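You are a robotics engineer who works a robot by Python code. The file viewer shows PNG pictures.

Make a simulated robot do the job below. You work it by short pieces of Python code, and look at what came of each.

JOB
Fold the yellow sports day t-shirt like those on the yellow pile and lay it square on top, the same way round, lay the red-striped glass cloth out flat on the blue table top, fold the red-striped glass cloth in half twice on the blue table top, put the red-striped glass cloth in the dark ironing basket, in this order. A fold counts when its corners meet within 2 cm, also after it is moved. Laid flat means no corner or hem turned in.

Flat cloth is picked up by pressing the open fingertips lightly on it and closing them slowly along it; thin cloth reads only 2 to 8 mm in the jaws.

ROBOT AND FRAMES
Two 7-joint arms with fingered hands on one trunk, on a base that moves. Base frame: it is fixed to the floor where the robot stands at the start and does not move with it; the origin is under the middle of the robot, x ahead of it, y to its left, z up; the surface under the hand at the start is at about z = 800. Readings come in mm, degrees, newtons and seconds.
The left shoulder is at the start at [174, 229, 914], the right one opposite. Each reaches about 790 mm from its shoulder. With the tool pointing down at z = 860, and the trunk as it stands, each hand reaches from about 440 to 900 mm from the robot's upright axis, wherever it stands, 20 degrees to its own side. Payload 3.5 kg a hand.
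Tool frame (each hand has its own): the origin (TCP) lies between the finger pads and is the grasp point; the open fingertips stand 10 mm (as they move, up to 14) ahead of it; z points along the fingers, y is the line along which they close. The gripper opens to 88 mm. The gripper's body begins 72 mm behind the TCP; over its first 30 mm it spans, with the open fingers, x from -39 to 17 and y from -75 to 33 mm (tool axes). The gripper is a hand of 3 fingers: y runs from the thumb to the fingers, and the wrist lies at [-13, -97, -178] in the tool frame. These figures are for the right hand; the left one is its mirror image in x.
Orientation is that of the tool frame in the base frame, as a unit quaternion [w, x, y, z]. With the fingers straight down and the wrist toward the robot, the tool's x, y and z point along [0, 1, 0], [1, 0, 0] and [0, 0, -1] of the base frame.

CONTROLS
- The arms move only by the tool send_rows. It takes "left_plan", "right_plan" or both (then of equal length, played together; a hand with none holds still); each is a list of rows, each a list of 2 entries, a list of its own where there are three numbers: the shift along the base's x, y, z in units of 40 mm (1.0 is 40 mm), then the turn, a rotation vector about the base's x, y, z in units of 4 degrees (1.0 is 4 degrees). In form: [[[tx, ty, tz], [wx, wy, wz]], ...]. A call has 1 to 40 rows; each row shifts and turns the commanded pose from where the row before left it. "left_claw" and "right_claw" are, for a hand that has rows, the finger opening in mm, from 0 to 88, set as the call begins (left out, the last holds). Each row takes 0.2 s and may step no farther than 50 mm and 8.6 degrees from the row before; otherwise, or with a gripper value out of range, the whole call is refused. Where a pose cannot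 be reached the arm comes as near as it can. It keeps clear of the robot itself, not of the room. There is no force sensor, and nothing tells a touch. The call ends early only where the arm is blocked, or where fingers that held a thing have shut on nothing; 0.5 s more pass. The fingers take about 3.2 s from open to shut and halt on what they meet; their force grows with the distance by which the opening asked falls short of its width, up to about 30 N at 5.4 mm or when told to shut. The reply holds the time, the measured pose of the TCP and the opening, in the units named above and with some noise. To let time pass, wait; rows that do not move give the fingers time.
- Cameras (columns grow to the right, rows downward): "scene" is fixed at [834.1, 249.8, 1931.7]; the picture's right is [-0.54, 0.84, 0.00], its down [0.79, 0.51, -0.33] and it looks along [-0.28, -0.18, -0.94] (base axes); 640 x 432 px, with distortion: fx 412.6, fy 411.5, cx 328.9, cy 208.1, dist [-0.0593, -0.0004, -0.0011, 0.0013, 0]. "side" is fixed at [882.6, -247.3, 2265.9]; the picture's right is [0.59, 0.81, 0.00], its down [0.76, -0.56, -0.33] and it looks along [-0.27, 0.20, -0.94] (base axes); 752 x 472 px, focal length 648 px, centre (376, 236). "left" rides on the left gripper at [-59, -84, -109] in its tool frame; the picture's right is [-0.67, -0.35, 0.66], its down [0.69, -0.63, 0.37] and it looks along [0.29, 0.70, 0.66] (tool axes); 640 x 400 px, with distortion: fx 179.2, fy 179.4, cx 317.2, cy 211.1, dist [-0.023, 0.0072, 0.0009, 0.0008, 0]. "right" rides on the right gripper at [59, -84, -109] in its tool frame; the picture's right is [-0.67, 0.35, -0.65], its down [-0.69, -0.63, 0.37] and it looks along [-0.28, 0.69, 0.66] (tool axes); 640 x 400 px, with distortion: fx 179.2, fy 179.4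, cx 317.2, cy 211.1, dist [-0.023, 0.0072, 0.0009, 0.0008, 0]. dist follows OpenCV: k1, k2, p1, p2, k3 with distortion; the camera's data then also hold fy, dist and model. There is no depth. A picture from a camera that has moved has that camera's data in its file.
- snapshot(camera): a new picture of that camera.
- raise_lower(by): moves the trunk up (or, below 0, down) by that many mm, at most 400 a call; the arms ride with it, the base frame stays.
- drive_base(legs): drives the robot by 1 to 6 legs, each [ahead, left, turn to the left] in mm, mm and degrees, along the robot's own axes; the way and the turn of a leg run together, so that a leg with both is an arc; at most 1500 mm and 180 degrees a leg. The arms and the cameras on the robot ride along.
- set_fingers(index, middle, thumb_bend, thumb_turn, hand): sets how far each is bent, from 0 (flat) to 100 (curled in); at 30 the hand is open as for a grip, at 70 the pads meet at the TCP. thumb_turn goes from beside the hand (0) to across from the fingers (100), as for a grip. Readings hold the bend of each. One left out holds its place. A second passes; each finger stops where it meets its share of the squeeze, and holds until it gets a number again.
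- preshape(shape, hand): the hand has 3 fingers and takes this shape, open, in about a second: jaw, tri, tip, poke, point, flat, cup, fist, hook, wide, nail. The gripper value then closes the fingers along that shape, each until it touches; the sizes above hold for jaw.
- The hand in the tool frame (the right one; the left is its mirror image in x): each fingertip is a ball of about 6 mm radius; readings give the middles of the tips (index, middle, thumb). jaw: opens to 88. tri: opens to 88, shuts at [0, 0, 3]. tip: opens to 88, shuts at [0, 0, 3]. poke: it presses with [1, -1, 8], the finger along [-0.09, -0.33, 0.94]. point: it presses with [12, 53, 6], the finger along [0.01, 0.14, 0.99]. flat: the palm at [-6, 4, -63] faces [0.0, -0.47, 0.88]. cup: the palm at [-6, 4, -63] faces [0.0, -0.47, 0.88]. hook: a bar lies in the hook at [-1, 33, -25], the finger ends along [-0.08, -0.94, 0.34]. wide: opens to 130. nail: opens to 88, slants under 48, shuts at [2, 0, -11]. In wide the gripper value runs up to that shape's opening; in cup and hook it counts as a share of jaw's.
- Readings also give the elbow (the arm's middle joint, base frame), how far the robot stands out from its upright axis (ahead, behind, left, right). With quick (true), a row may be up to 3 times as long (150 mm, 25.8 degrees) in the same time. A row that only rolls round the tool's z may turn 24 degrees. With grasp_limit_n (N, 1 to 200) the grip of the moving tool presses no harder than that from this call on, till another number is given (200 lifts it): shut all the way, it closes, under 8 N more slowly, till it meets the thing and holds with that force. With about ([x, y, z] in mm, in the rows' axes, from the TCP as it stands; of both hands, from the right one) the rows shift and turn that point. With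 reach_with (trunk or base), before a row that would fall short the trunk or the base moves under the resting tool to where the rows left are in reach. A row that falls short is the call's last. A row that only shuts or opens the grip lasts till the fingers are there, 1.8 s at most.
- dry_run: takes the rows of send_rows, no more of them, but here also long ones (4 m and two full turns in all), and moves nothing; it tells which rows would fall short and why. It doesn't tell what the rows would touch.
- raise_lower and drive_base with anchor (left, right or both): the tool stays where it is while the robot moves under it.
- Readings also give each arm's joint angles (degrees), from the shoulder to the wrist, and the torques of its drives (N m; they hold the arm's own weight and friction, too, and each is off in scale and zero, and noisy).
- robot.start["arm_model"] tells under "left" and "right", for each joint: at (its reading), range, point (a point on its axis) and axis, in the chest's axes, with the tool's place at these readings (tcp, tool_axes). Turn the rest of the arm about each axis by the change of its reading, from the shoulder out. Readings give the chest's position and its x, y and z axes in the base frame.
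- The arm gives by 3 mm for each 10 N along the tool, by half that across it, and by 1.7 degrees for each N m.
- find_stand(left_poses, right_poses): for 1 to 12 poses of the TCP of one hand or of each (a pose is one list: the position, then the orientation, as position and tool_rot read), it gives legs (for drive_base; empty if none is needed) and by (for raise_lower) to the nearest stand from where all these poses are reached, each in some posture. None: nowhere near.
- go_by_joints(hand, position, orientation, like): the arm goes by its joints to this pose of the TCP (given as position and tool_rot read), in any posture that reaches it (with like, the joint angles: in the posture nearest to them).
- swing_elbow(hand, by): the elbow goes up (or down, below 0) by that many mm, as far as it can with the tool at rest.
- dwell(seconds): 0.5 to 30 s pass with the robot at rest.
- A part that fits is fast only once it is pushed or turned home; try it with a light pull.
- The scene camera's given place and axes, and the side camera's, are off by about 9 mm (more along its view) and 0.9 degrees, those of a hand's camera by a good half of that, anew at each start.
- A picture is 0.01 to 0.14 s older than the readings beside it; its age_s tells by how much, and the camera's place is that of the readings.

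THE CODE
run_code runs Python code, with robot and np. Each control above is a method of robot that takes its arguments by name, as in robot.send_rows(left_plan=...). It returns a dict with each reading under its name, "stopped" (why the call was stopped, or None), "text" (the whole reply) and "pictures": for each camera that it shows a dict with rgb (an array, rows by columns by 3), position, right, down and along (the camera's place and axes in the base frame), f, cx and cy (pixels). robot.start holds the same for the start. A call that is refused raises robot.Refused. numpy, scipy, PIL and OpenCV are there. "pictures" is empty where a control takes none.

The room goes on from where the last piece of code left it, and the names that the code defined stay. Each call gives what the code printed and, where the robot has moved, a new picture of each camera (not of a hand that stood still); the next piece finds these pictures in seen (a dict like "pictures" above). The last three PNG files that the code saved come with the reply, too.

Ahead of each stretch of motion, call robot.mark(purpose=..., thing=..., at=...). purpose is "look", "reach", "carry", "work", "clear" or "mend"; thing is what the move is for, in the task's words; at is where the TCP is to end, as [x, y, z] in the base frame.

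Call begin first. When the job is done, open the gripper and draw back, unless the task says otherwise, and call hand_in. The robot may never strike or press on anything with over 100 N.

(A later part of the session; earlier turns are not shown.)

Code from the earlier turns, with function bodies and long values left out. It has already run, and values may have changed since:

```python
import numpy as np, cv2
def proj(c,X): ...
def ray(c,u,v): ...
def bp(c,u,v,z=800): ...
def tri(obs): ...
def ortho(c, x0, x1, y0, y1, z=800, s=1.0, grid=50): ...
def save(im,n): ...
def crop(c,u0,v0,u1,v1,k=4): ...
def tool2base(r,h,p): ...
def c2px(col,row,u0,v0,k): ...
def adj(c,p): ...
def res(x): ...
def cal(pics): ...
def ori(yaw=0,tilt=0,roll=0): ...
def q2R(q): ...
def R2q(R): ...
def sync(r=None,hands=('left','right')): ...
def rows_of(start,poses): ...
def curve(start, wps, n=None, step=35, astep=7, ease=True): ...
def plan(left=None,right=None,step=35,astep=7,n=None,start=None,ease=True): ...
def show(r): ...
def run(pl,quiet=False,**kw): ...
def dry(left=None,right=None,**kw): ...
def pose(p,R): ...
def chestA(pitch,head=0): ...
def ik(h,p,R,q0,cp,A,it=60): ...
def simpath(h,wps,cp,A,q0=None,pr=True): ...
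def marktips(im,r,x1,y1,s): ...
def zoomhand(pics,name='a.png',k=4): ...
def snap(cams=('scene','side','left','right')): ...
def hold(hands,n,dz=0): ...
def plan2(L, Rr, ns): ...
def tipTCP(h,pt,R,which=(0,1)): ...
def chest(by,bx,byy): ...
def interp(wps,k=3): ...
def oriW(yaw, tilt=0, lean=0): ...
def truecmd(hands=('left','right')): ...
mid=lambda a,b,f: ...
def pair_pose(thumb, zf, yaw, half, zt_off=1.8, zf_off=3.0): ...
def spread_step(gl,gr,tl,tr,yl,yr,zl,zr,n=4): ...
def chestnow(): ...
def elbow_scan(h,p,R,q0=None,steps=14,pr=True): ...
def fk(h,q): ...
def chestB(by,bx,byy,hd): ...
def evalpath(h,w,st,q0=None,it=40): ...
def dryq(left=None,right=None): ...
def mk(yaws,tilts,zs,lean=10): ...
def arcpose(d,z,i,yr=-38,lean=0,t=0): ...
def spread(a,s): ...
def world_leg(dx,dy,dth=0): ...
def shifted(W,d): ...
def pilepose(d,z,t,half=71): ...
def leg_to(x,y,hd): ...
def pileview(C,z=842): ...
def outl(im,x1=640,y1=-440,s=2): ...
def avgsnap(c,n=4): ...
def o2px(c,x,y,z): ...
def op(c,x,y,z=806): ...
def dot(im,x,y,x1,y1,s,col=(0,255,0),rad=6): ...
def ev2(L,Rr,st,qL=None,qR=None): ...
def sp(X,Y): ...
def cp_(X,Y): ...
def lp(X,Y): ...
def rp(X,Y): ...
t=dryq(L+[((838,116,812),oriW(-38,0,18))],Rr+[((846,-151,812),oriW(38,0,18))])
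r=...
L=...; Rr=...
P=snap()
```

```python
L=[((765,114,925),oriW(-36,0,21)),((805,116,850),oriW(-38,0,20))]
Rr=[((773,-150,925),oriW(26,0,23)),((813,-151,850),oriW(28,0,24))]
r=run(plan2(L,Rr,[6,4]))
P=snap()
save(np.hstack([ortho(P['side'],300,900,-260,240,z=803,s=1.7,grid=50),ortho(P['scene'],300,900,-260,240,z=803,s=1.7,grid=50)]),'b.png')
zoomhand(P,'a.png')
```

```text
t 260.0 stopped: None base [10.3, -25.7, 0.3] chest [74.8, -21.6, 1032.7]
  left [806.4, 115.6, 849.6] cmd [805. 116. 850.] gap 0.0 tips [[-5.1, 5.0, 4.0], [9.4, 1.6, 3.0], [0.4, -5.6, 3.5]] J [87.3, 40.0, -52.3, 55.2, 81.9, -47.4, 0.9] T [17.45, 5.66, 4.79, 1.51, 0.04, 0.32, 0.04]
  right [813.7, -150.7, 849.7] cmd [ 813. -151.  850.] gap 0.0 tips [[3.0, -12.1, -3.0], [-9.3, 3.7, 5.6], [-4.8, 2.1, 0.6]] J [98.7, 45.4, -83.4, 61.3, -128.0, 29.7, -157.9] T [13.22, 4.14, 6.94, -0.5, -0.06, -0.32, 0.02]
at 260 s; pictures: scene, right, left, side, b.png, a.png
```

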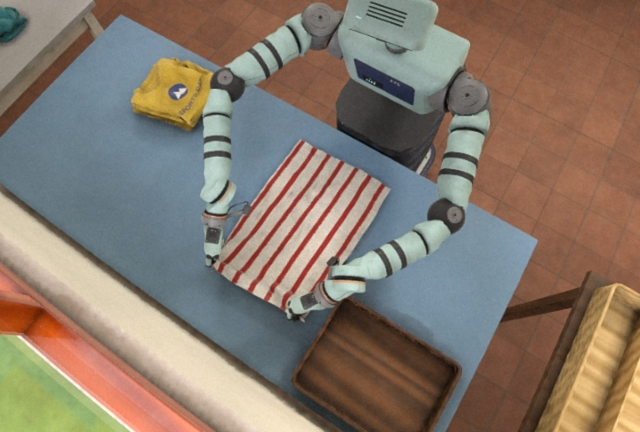

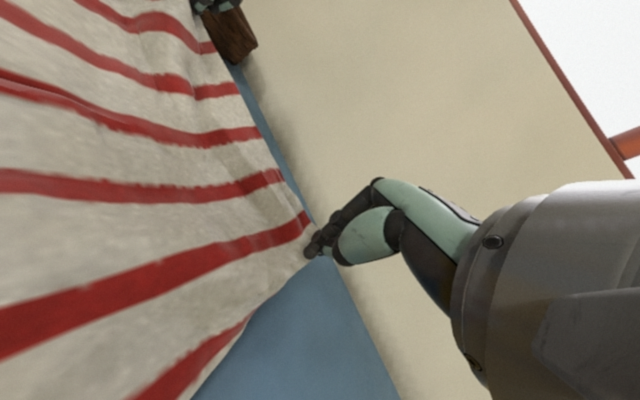

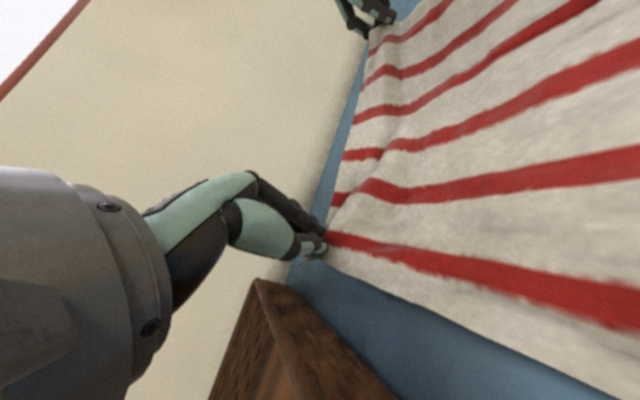

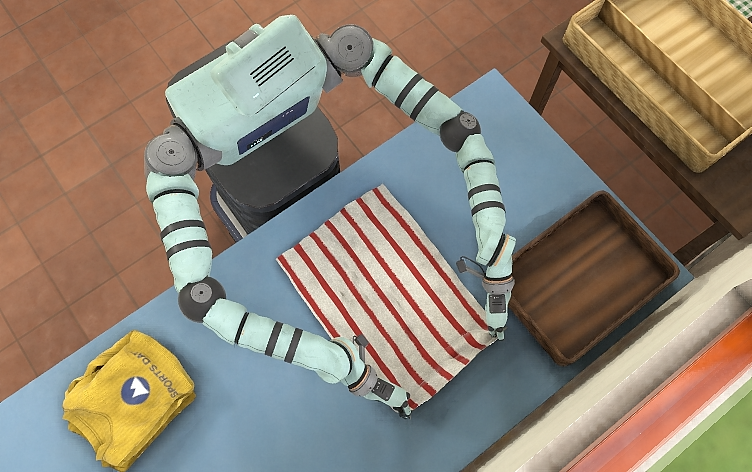

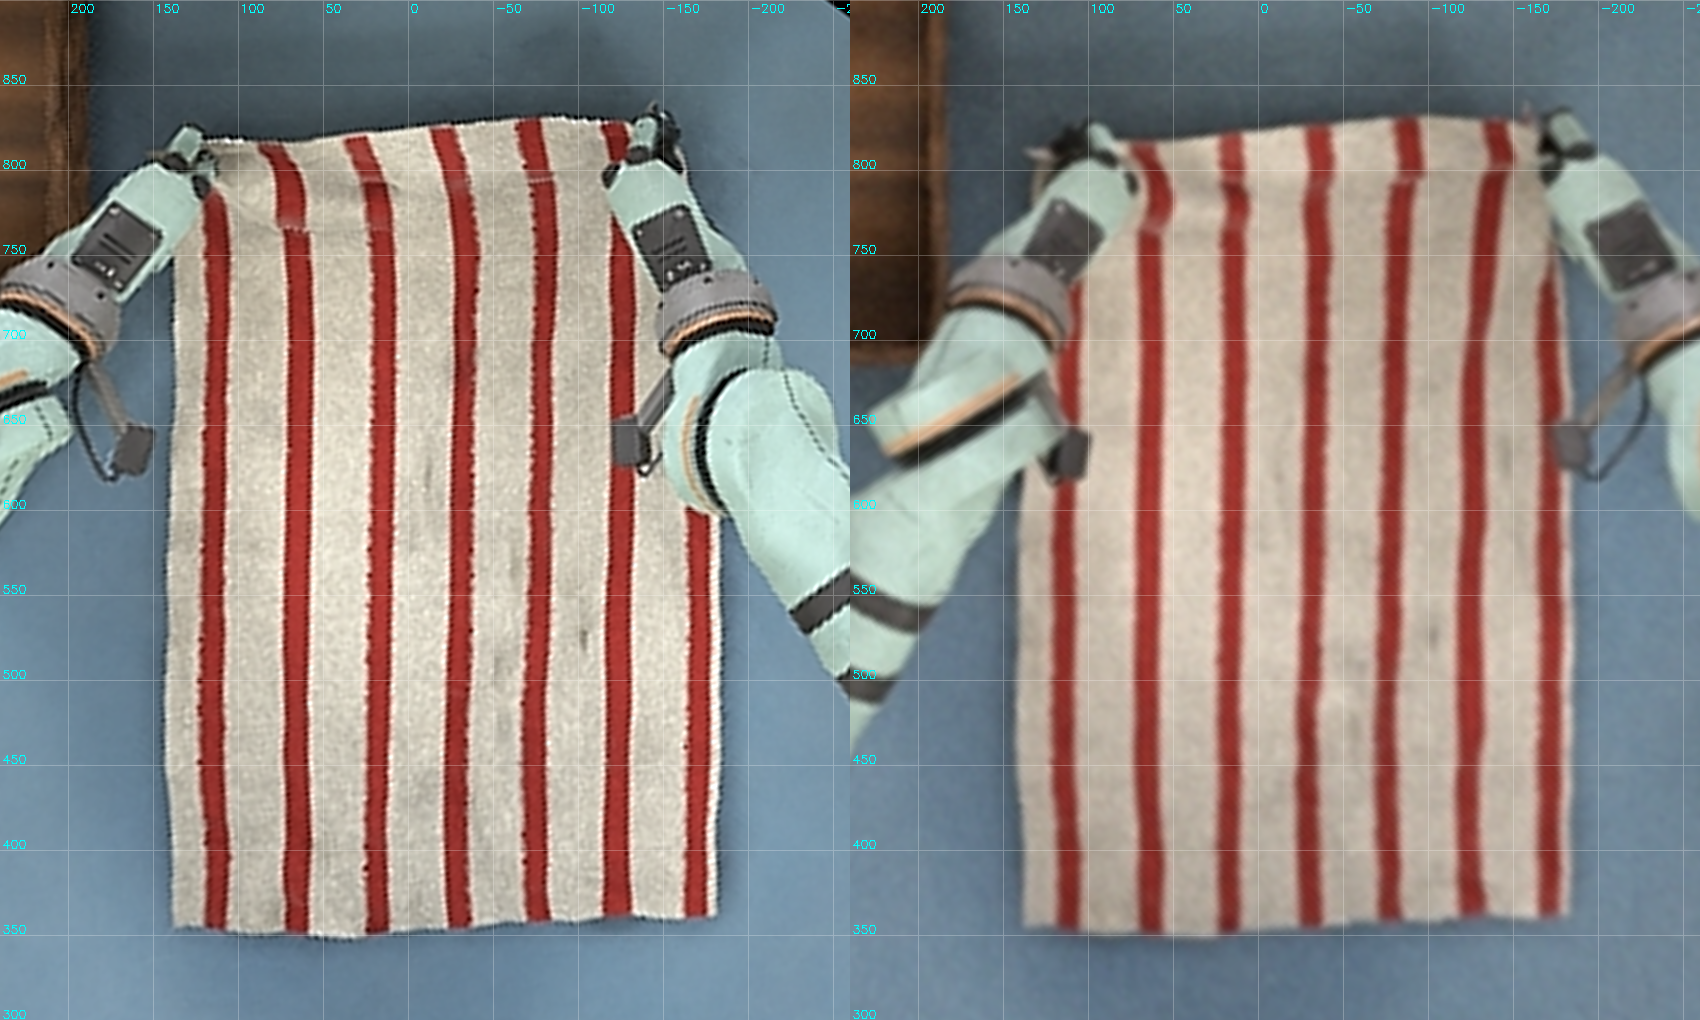

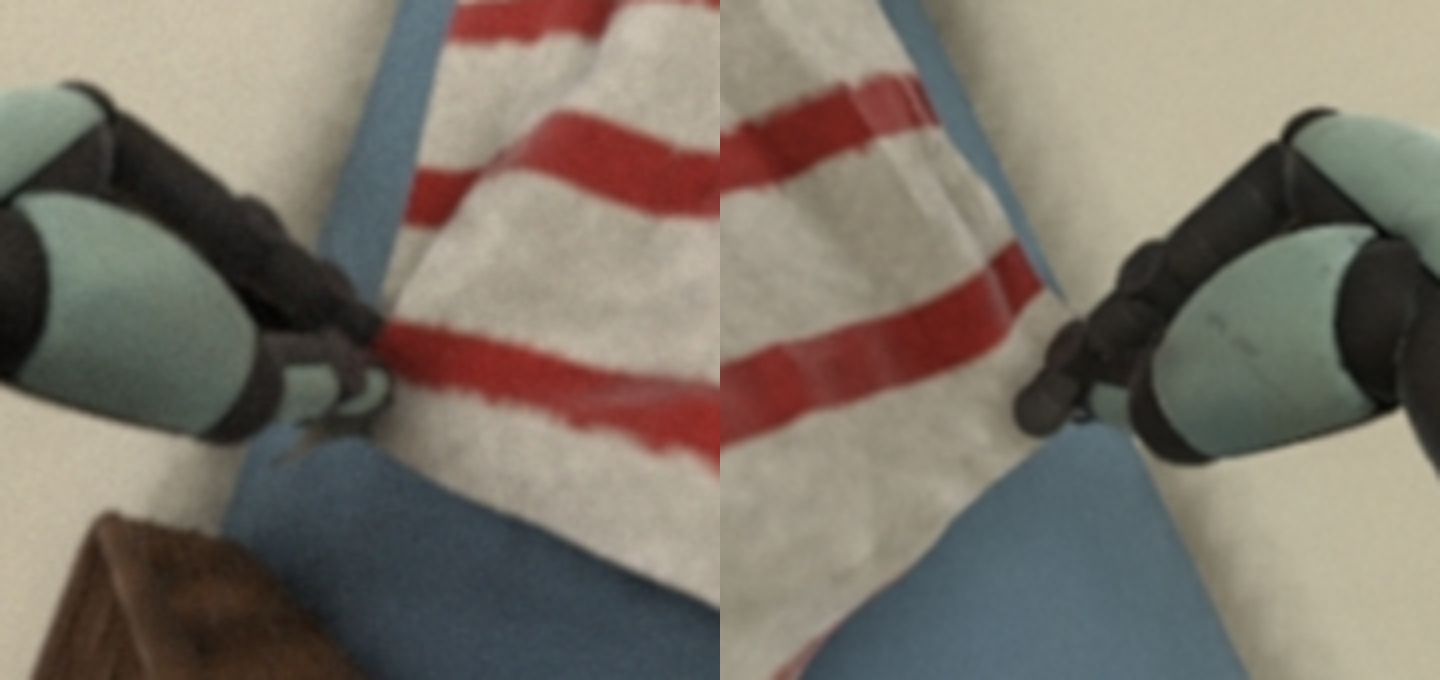

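```python
S={c:avgsnap(c,4) for c in ('scene','side','left','right')}
a=np.hstack([ortho(S[c],720,860,-220,-100,z=835,s=6,grid=20) for c in ('side','scene')]); save(a,'a.png')
a=np.hstack([ortho(S[c],720,860,60,180,z=835,s=6,grid=20) for c in ('side','scene')]); save(a,'b.png')
save(np.hstack([crop(S['left'],330,0,470,110,6),crop(S['right'],130,0,270,110,6)]),'c.png')
```

```text
at 260 s; pictures: a.png, b.png, c.png
```

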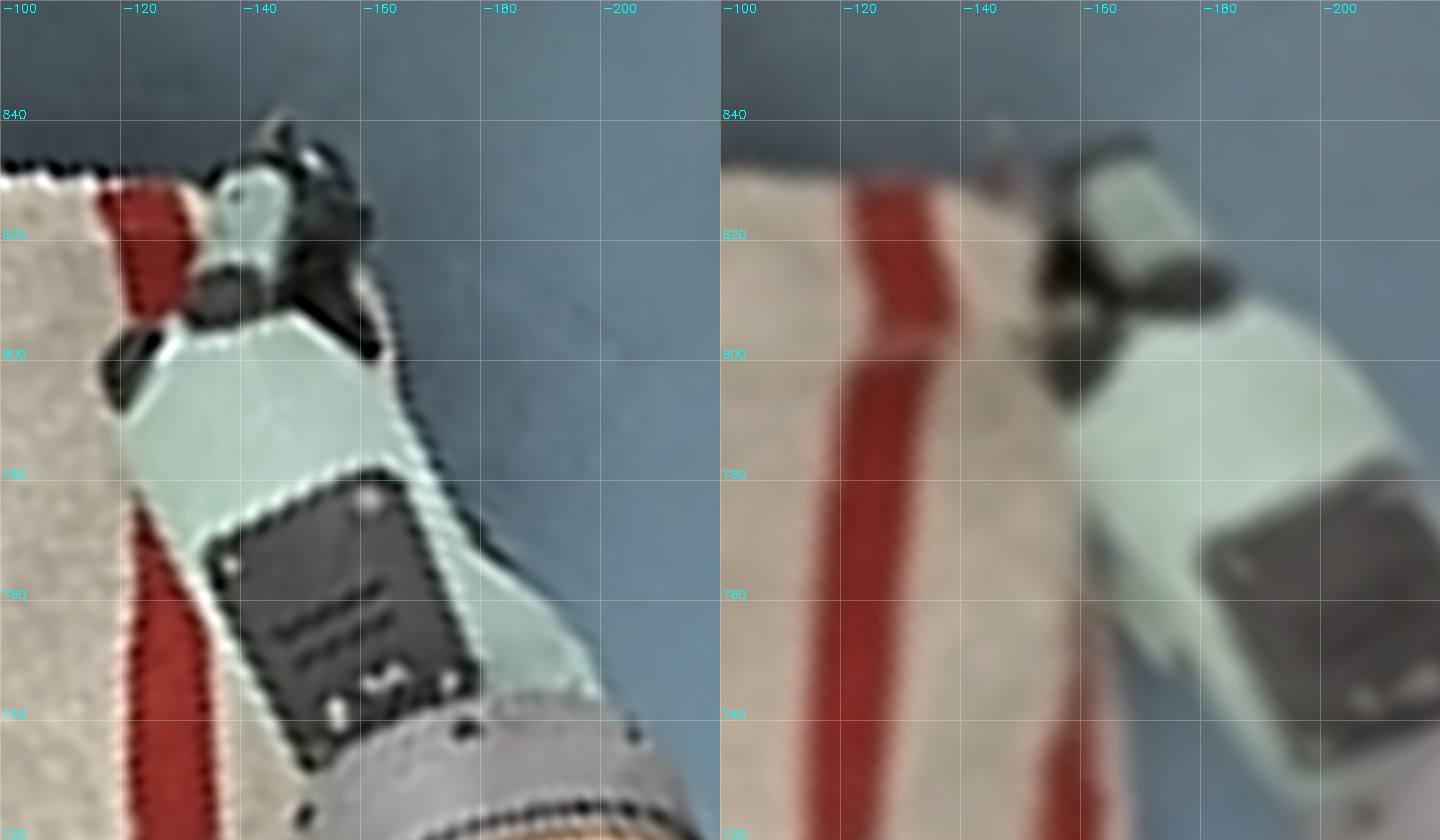

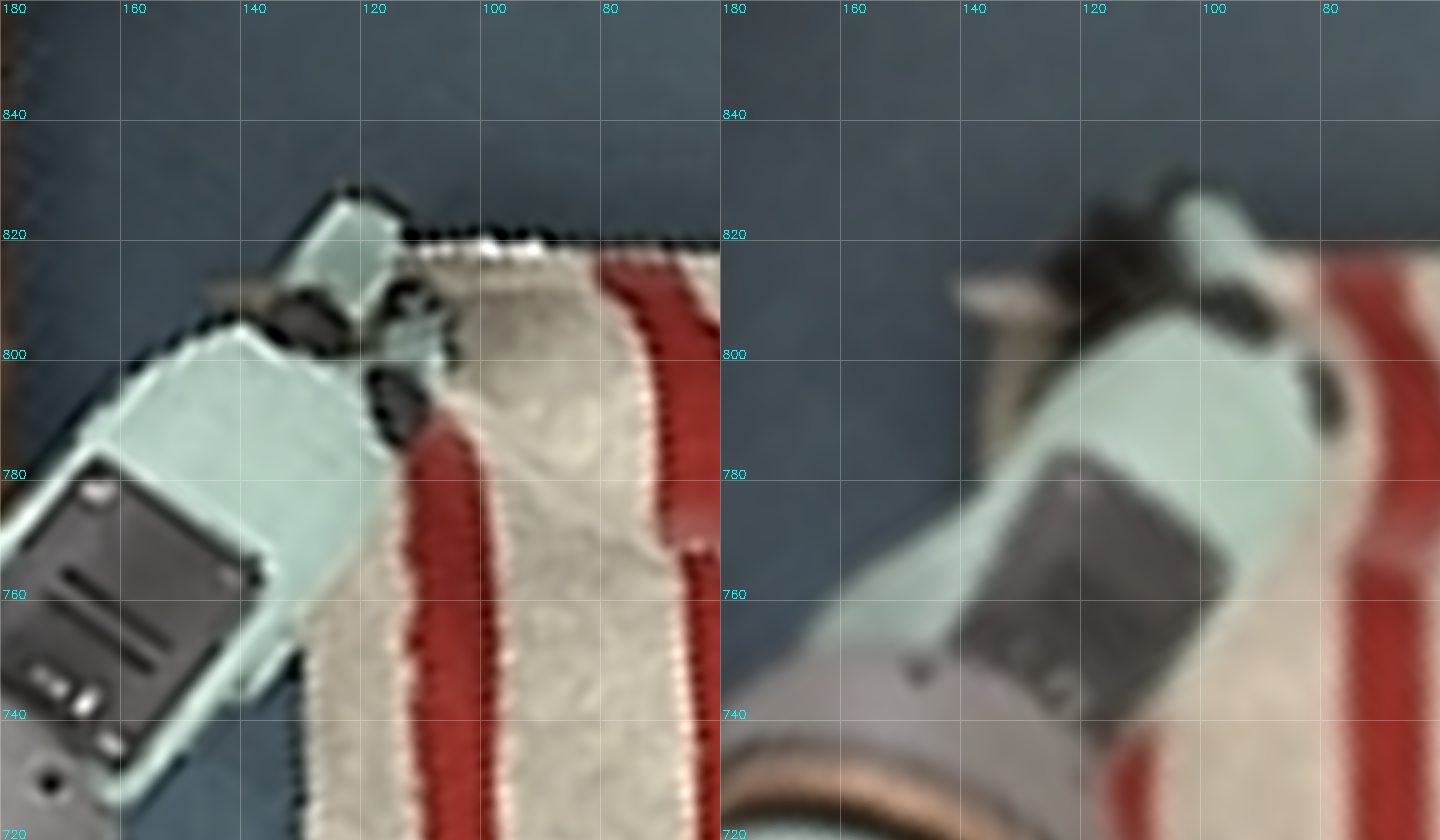

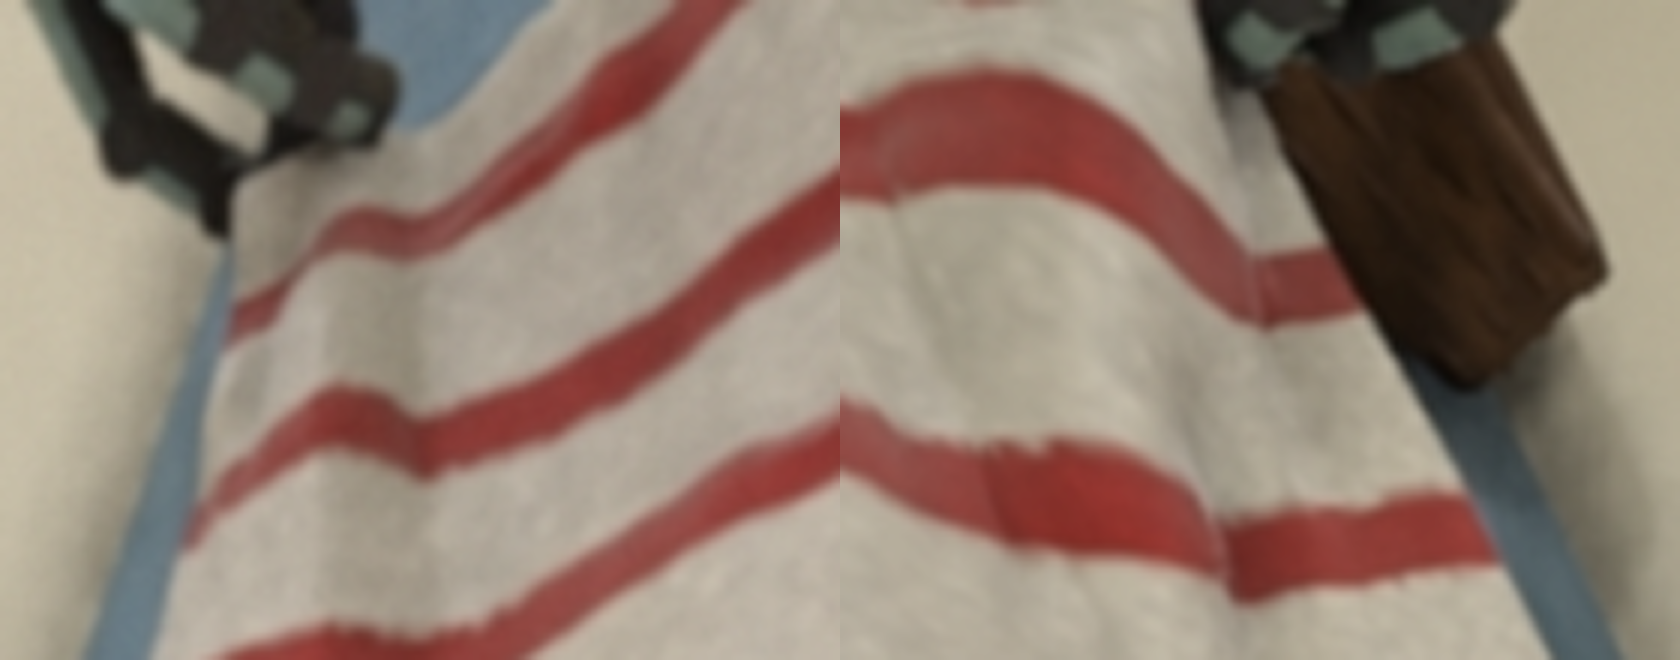

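```python
L=[((815,119,817),oriW(-38,0,16))]
Rr=[((821,-149,846),oriW(26,0,24))]
t=dryq(L,Rr); print(t)
if 'every row' in t:
    r=run(plan2(L,Rr,[3]),quiet=True)
    robot.mark(purpose='clear',thing='red-striped glass cloth',at=[790,120,880])
    r=run(hold(['left','right'],5,0),left_claw=24,right_claw=30)
    P=snap()
    save(np.hstack([ortho(P['side'],680,900,-230,210,z=803,s=2.2,grid=50),ortho(P['scene'],680,900,-230,210,z=803,s=2.2,grid=50)]),'b.png')
    zoomhand(P,'a.png')
```

```text
every row is in reach
t 265.4 stopped: None base [10.3, -25.7, 0.3] chest [75.0, -21.7, 1032.7]
  left [815.3, 119.1, 816.8] cmd [815. 119. 817.] gap 25.5 tips [[-5.0, 18.8, 2.7], [8.7, 17.0, 2.9], [-0.1, -18.9, 2.1]] J [88.0, 34.2, -50.8, 43.0, 87.4, -48.2, -8.6] T [17.7, 5.26, 4.01, 1.91, 0.12, 0.38, 0.05]
  right [821.1, -148.7, 846.4] cmd [ 821. -149.  846.] gap 29.6 tips [[4.3, 21.6, 3.4], [-9.8, 20.5, 3.8], [0.1, -20.9, 2.9]] J [98.6, 43.4, -83.3, 58.3, -128.8, 29.8, -156.4] T [13.36, 4.3, 6.52, -0.28, -0.13, -0.28, 0.03]
at 265 s; pictures: scene, right, left, side, b.png, a.png
```

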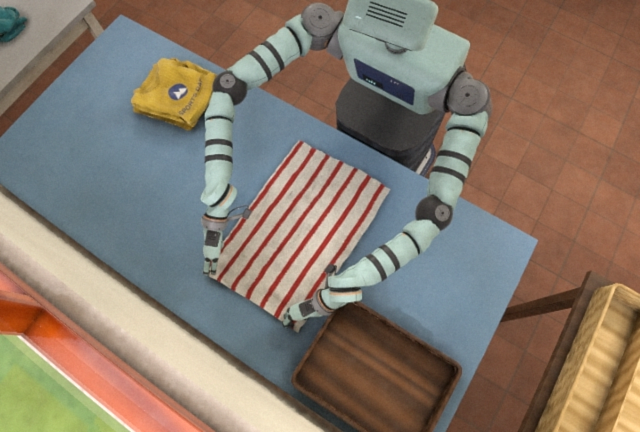

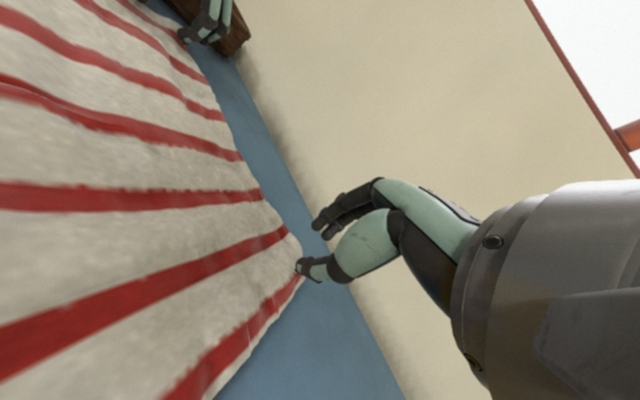

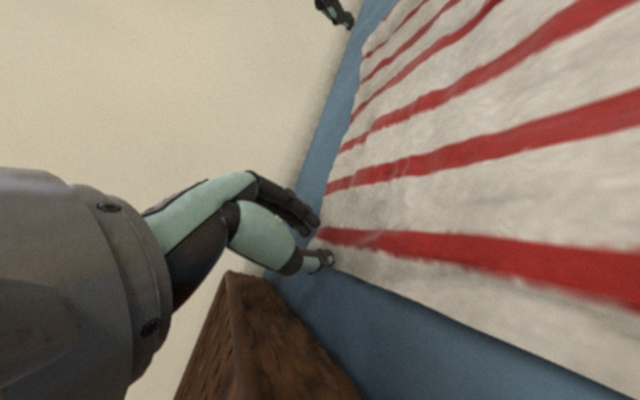

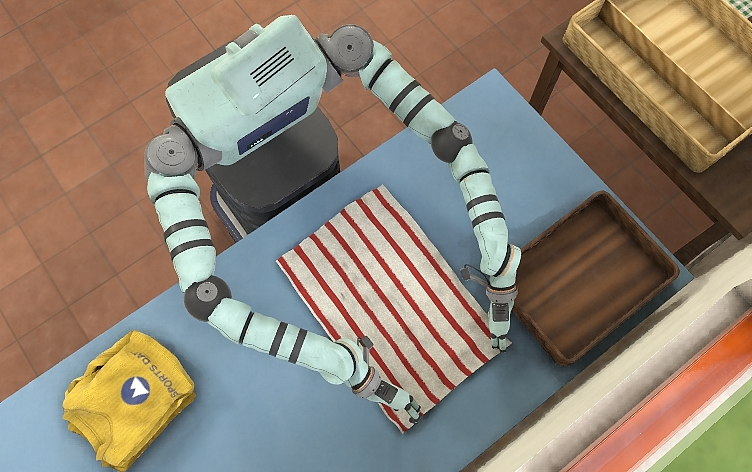

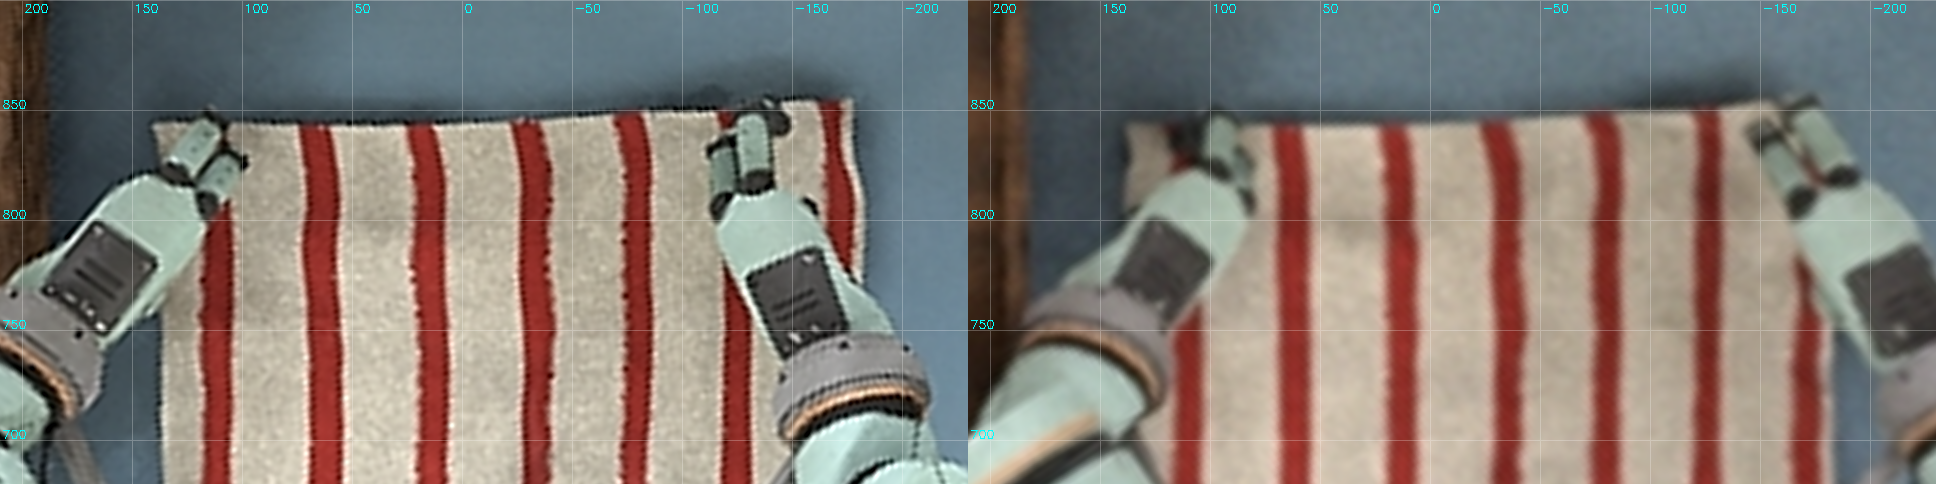

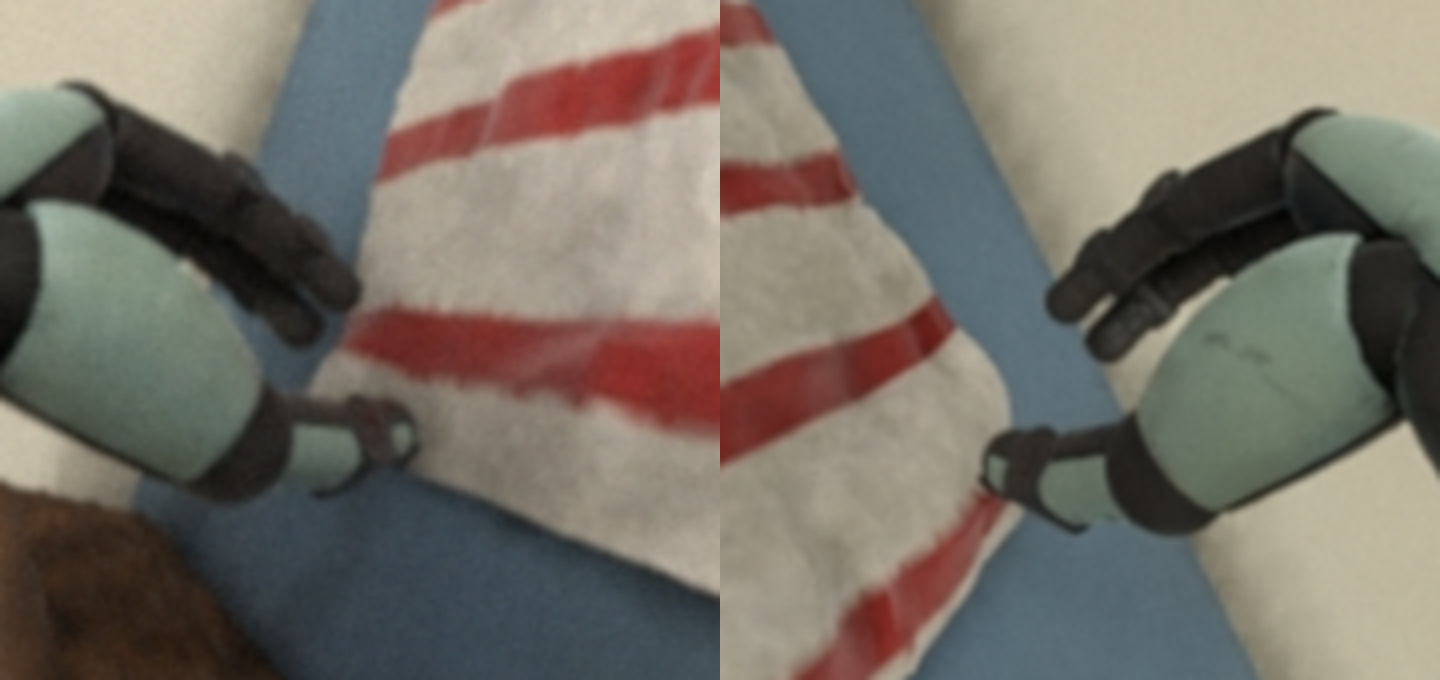

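```python
L=[((805,119,850),oriW(-36,0,15)),((700,123,885),oriW(-15,0,6)),((602,125,870),ori(0,0))]
Rr=[((808,-151,868),oriW(24,0,22)),((703,-162,888),oriW(10,0,9)),((606,-168,870),ori(0,0))]
t=dryq(L,Rr); print(t)
if 'every row' in t:
    robot.mark(purpose='reach',thing='red-striped glass cloth',at=[602,125,809])
    r=run(plan2(L,Rr,[2,4,5]),left_claw=40,right_claw=40)
    robot.dwell(seconds=1.0)
    S={c:avgsnap(c,4) for c in ('scene','side','left','right')}
    save(np.hstack([ortho(S['side'],320,890,-220,180,z=802,s=2,grid=50),ortho(S['scene'],320,890,-220,180,z=802,s=2,grid=50)]),'b.png')
    save(np.hstack([ortho(S['left'],320,890,-220,180,z=802,s=2,grid=50),ortho(S['right'],320,890,-220,180,z=802,s=2,grid=50)]),'a.png')
```

```text
every row is in reach
t 268.6 stopped: None base [10.3, -25.7, 0.3] chest [74.1, -21.6, 1032.4]
  left [601.8, 125.0, 870.3] cmd [602. 125. 870.] gap 39.2 tips [[-5.1, 26.1, 2.6], [9.6, 25.8, 3.2], [0.5, -26.7, 1.9]] J [90.9, 62.2, -63.9, 112.1, 84.8, -95.8, 100.9] T [13.32, 4.09, 6.01, -0.2, -0.28, -0.01, 0.01]
  right [605.7, -167.7, 870.1] cmd [ 606. -168.  870.] gap 37.7 tips [[5.1, 25.9, 3.2], [-9.8, 26.4, 4.7], [0.2, -25.4, 3.4]] J [110.1, 65.9, -89.2, 111.7, -139.8, 78.4, -122.6] T [10.12, 2.09, 7.49, -1.05, -0.28, -0.22, 0.0]
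at 270 s; pictures: scene, right, left, side, b.png, a.png
```

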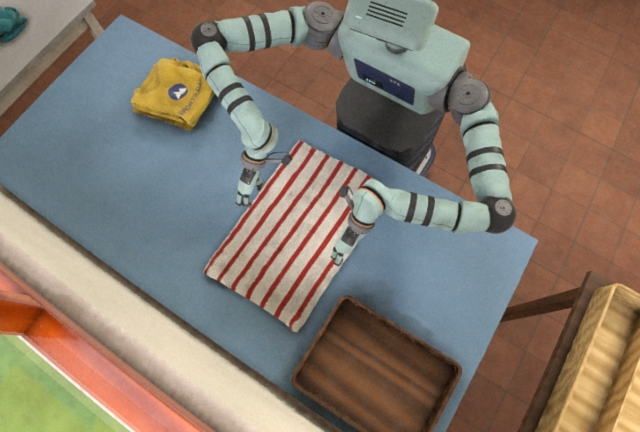

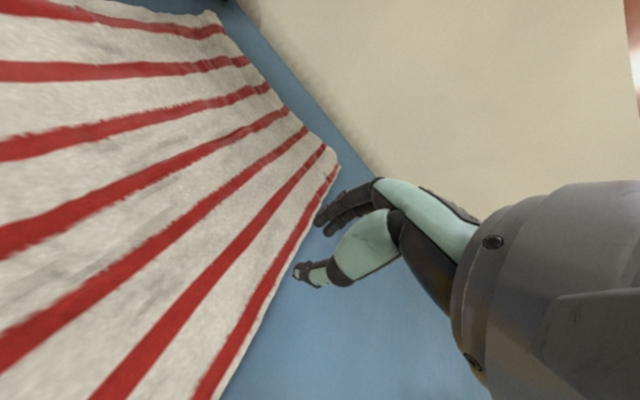

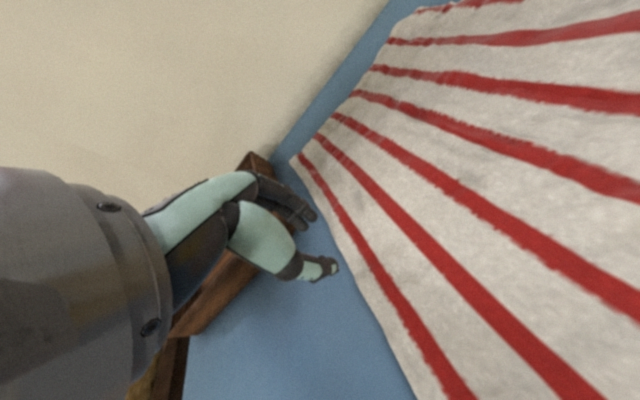

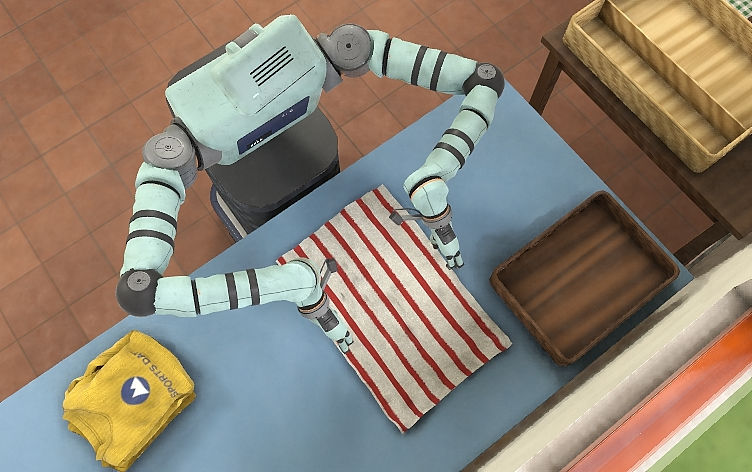

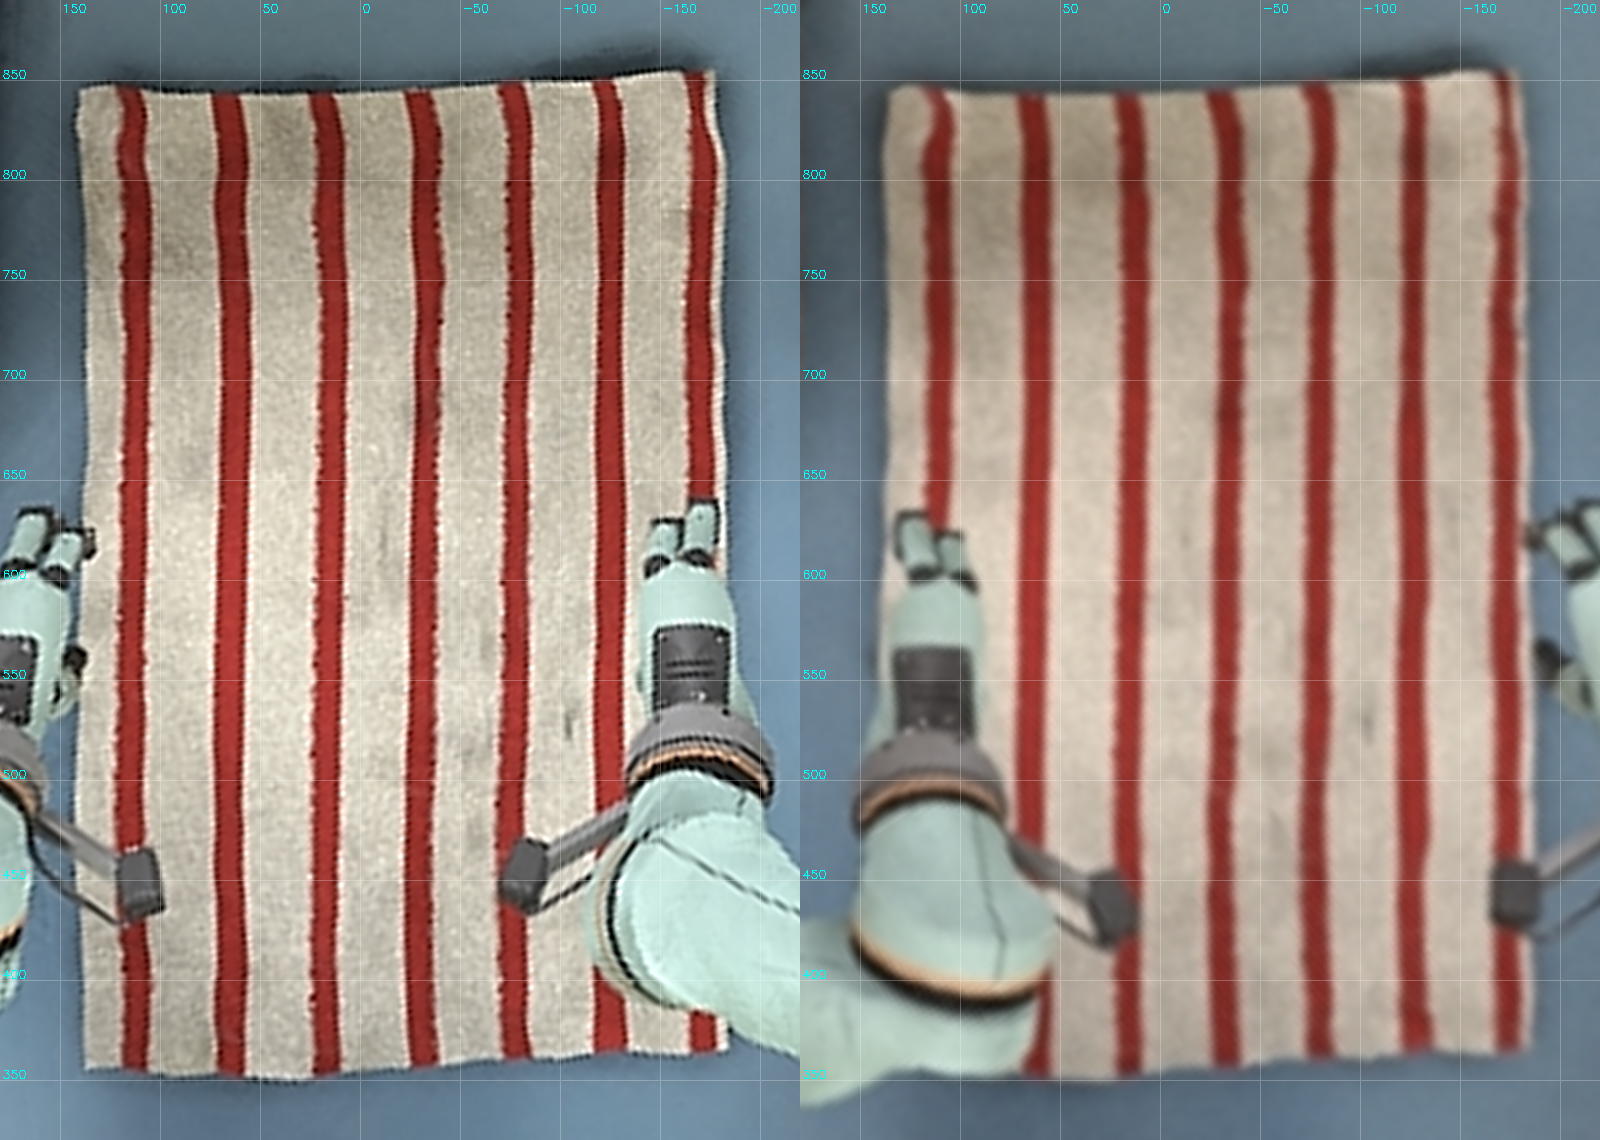

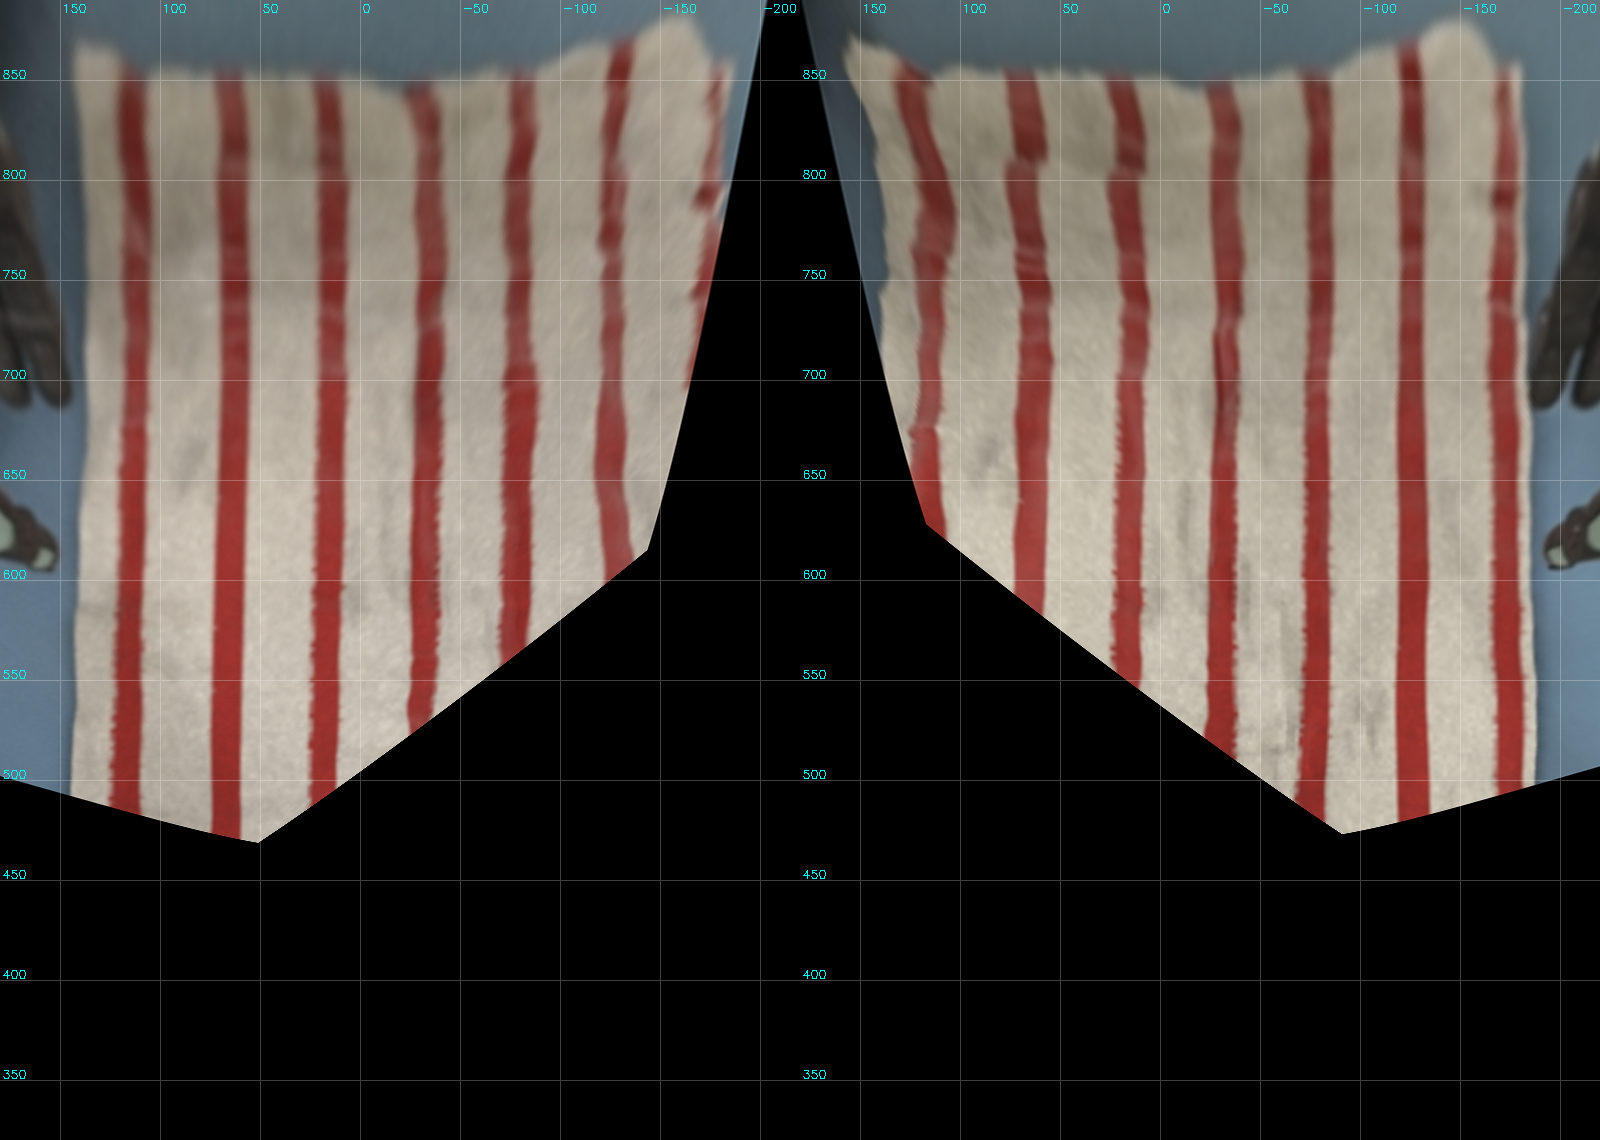

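```python
RL=ori(1,1); RR=ori(1,1)
L=[((601.5,124.5,825),RL),((601.5,124.5,808.5),RL)]
Rr=[((610,-168.5,825),RR),((610,-168.5,808.5),RR)]
robot.mark(purpose='reach',thing='red-striped glass cloth',at=[601.5,124.5,808.5])
r=run(plan2(L,Rr,[3,3]))
P0=snap()
robot.mark(purpose='work',thing='red-striped glass cloth',at=[601.5,124.5,808.5])
r=run(hold(['left','right'],8,0),left_claw=0,right_claw=0)
P=snap()
zoomhand(P0,'c.png'); zoomhand(P,'a.png')
save(np.hstack([ortho(P['side'],320,890,-220,180,z=802,s=2,grid=50),ortho(P['scene'],320,890,-220,180,z=802,s=2,grid=50)]),'b.png')
```

```text
t 271.3 stopped: None base [10.3, -25.7, 0.3] chest [72.7, -21.7, 1032.8]
  left [600.9, 124.1, 810.7] cmd [601.5 124.5 808.5] gap 39.2 tips [[-5.1, 26.1, 2.6], [9.6, 25.8, 3.2], [0.1, -26.0, 2.3]] J [83.9, 59.5, -66.1, 111.5, 74.0, -91.3, 102.6] T [10.44, 3.6, 3.79, 0.13, 0.22, -0.08, -0.07]
  right [609.9, -168.3, 810.8] cmd [ 610.  -168.5  808.5] gap 38.5 tips [[5.1, 25.9, 3.2], [-9.8, 26.4, 4.7], [-0.2, -26.1, 2.1]] J [103.0, 62.9, -91.3, 110.1, -147.8, 73.3, -116.7] T [9.11, 2.07, 5.5, -0.25, 0.13, 0.01, -0.09]
t 275.2 stopped: None base [10.3, -25.7, 0.3] chest [72.8, -21.6, 1032.5]
  left [601.6, 124.0, 811.4] cmd [601.5 124.5 808.5] gap 0.0 tips [[-4.9, 2.3, 2.5], [9.3, -1.0, 4.5], [0.1, -10.0, 2.8]] J [84.0, 59.5, -66.1, 111.6, 73.9, -91.4, 102.7] T [9.2, 3.71, 3.17, 0.65, 0.49, 0.04, -0.03]
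  right [610.2, -168.2, 810.8] cmd [ 610.  -168.5  808.5] gap 0.0 tips [[5.9, -1.1, 3.0], [-8.8, 1.9, 4.1], [-1.7, -7.0, 3.1]] J [103.1, 62.9, -91.3, 110.2, -147.9, 73.4, -116.7] T [8.95, 2.66, 5.45, 0.04, 0.07, 0.09, -0.02]
at 275 s; pictures: scene, right, left, side, c.png, a.png, b.png
```

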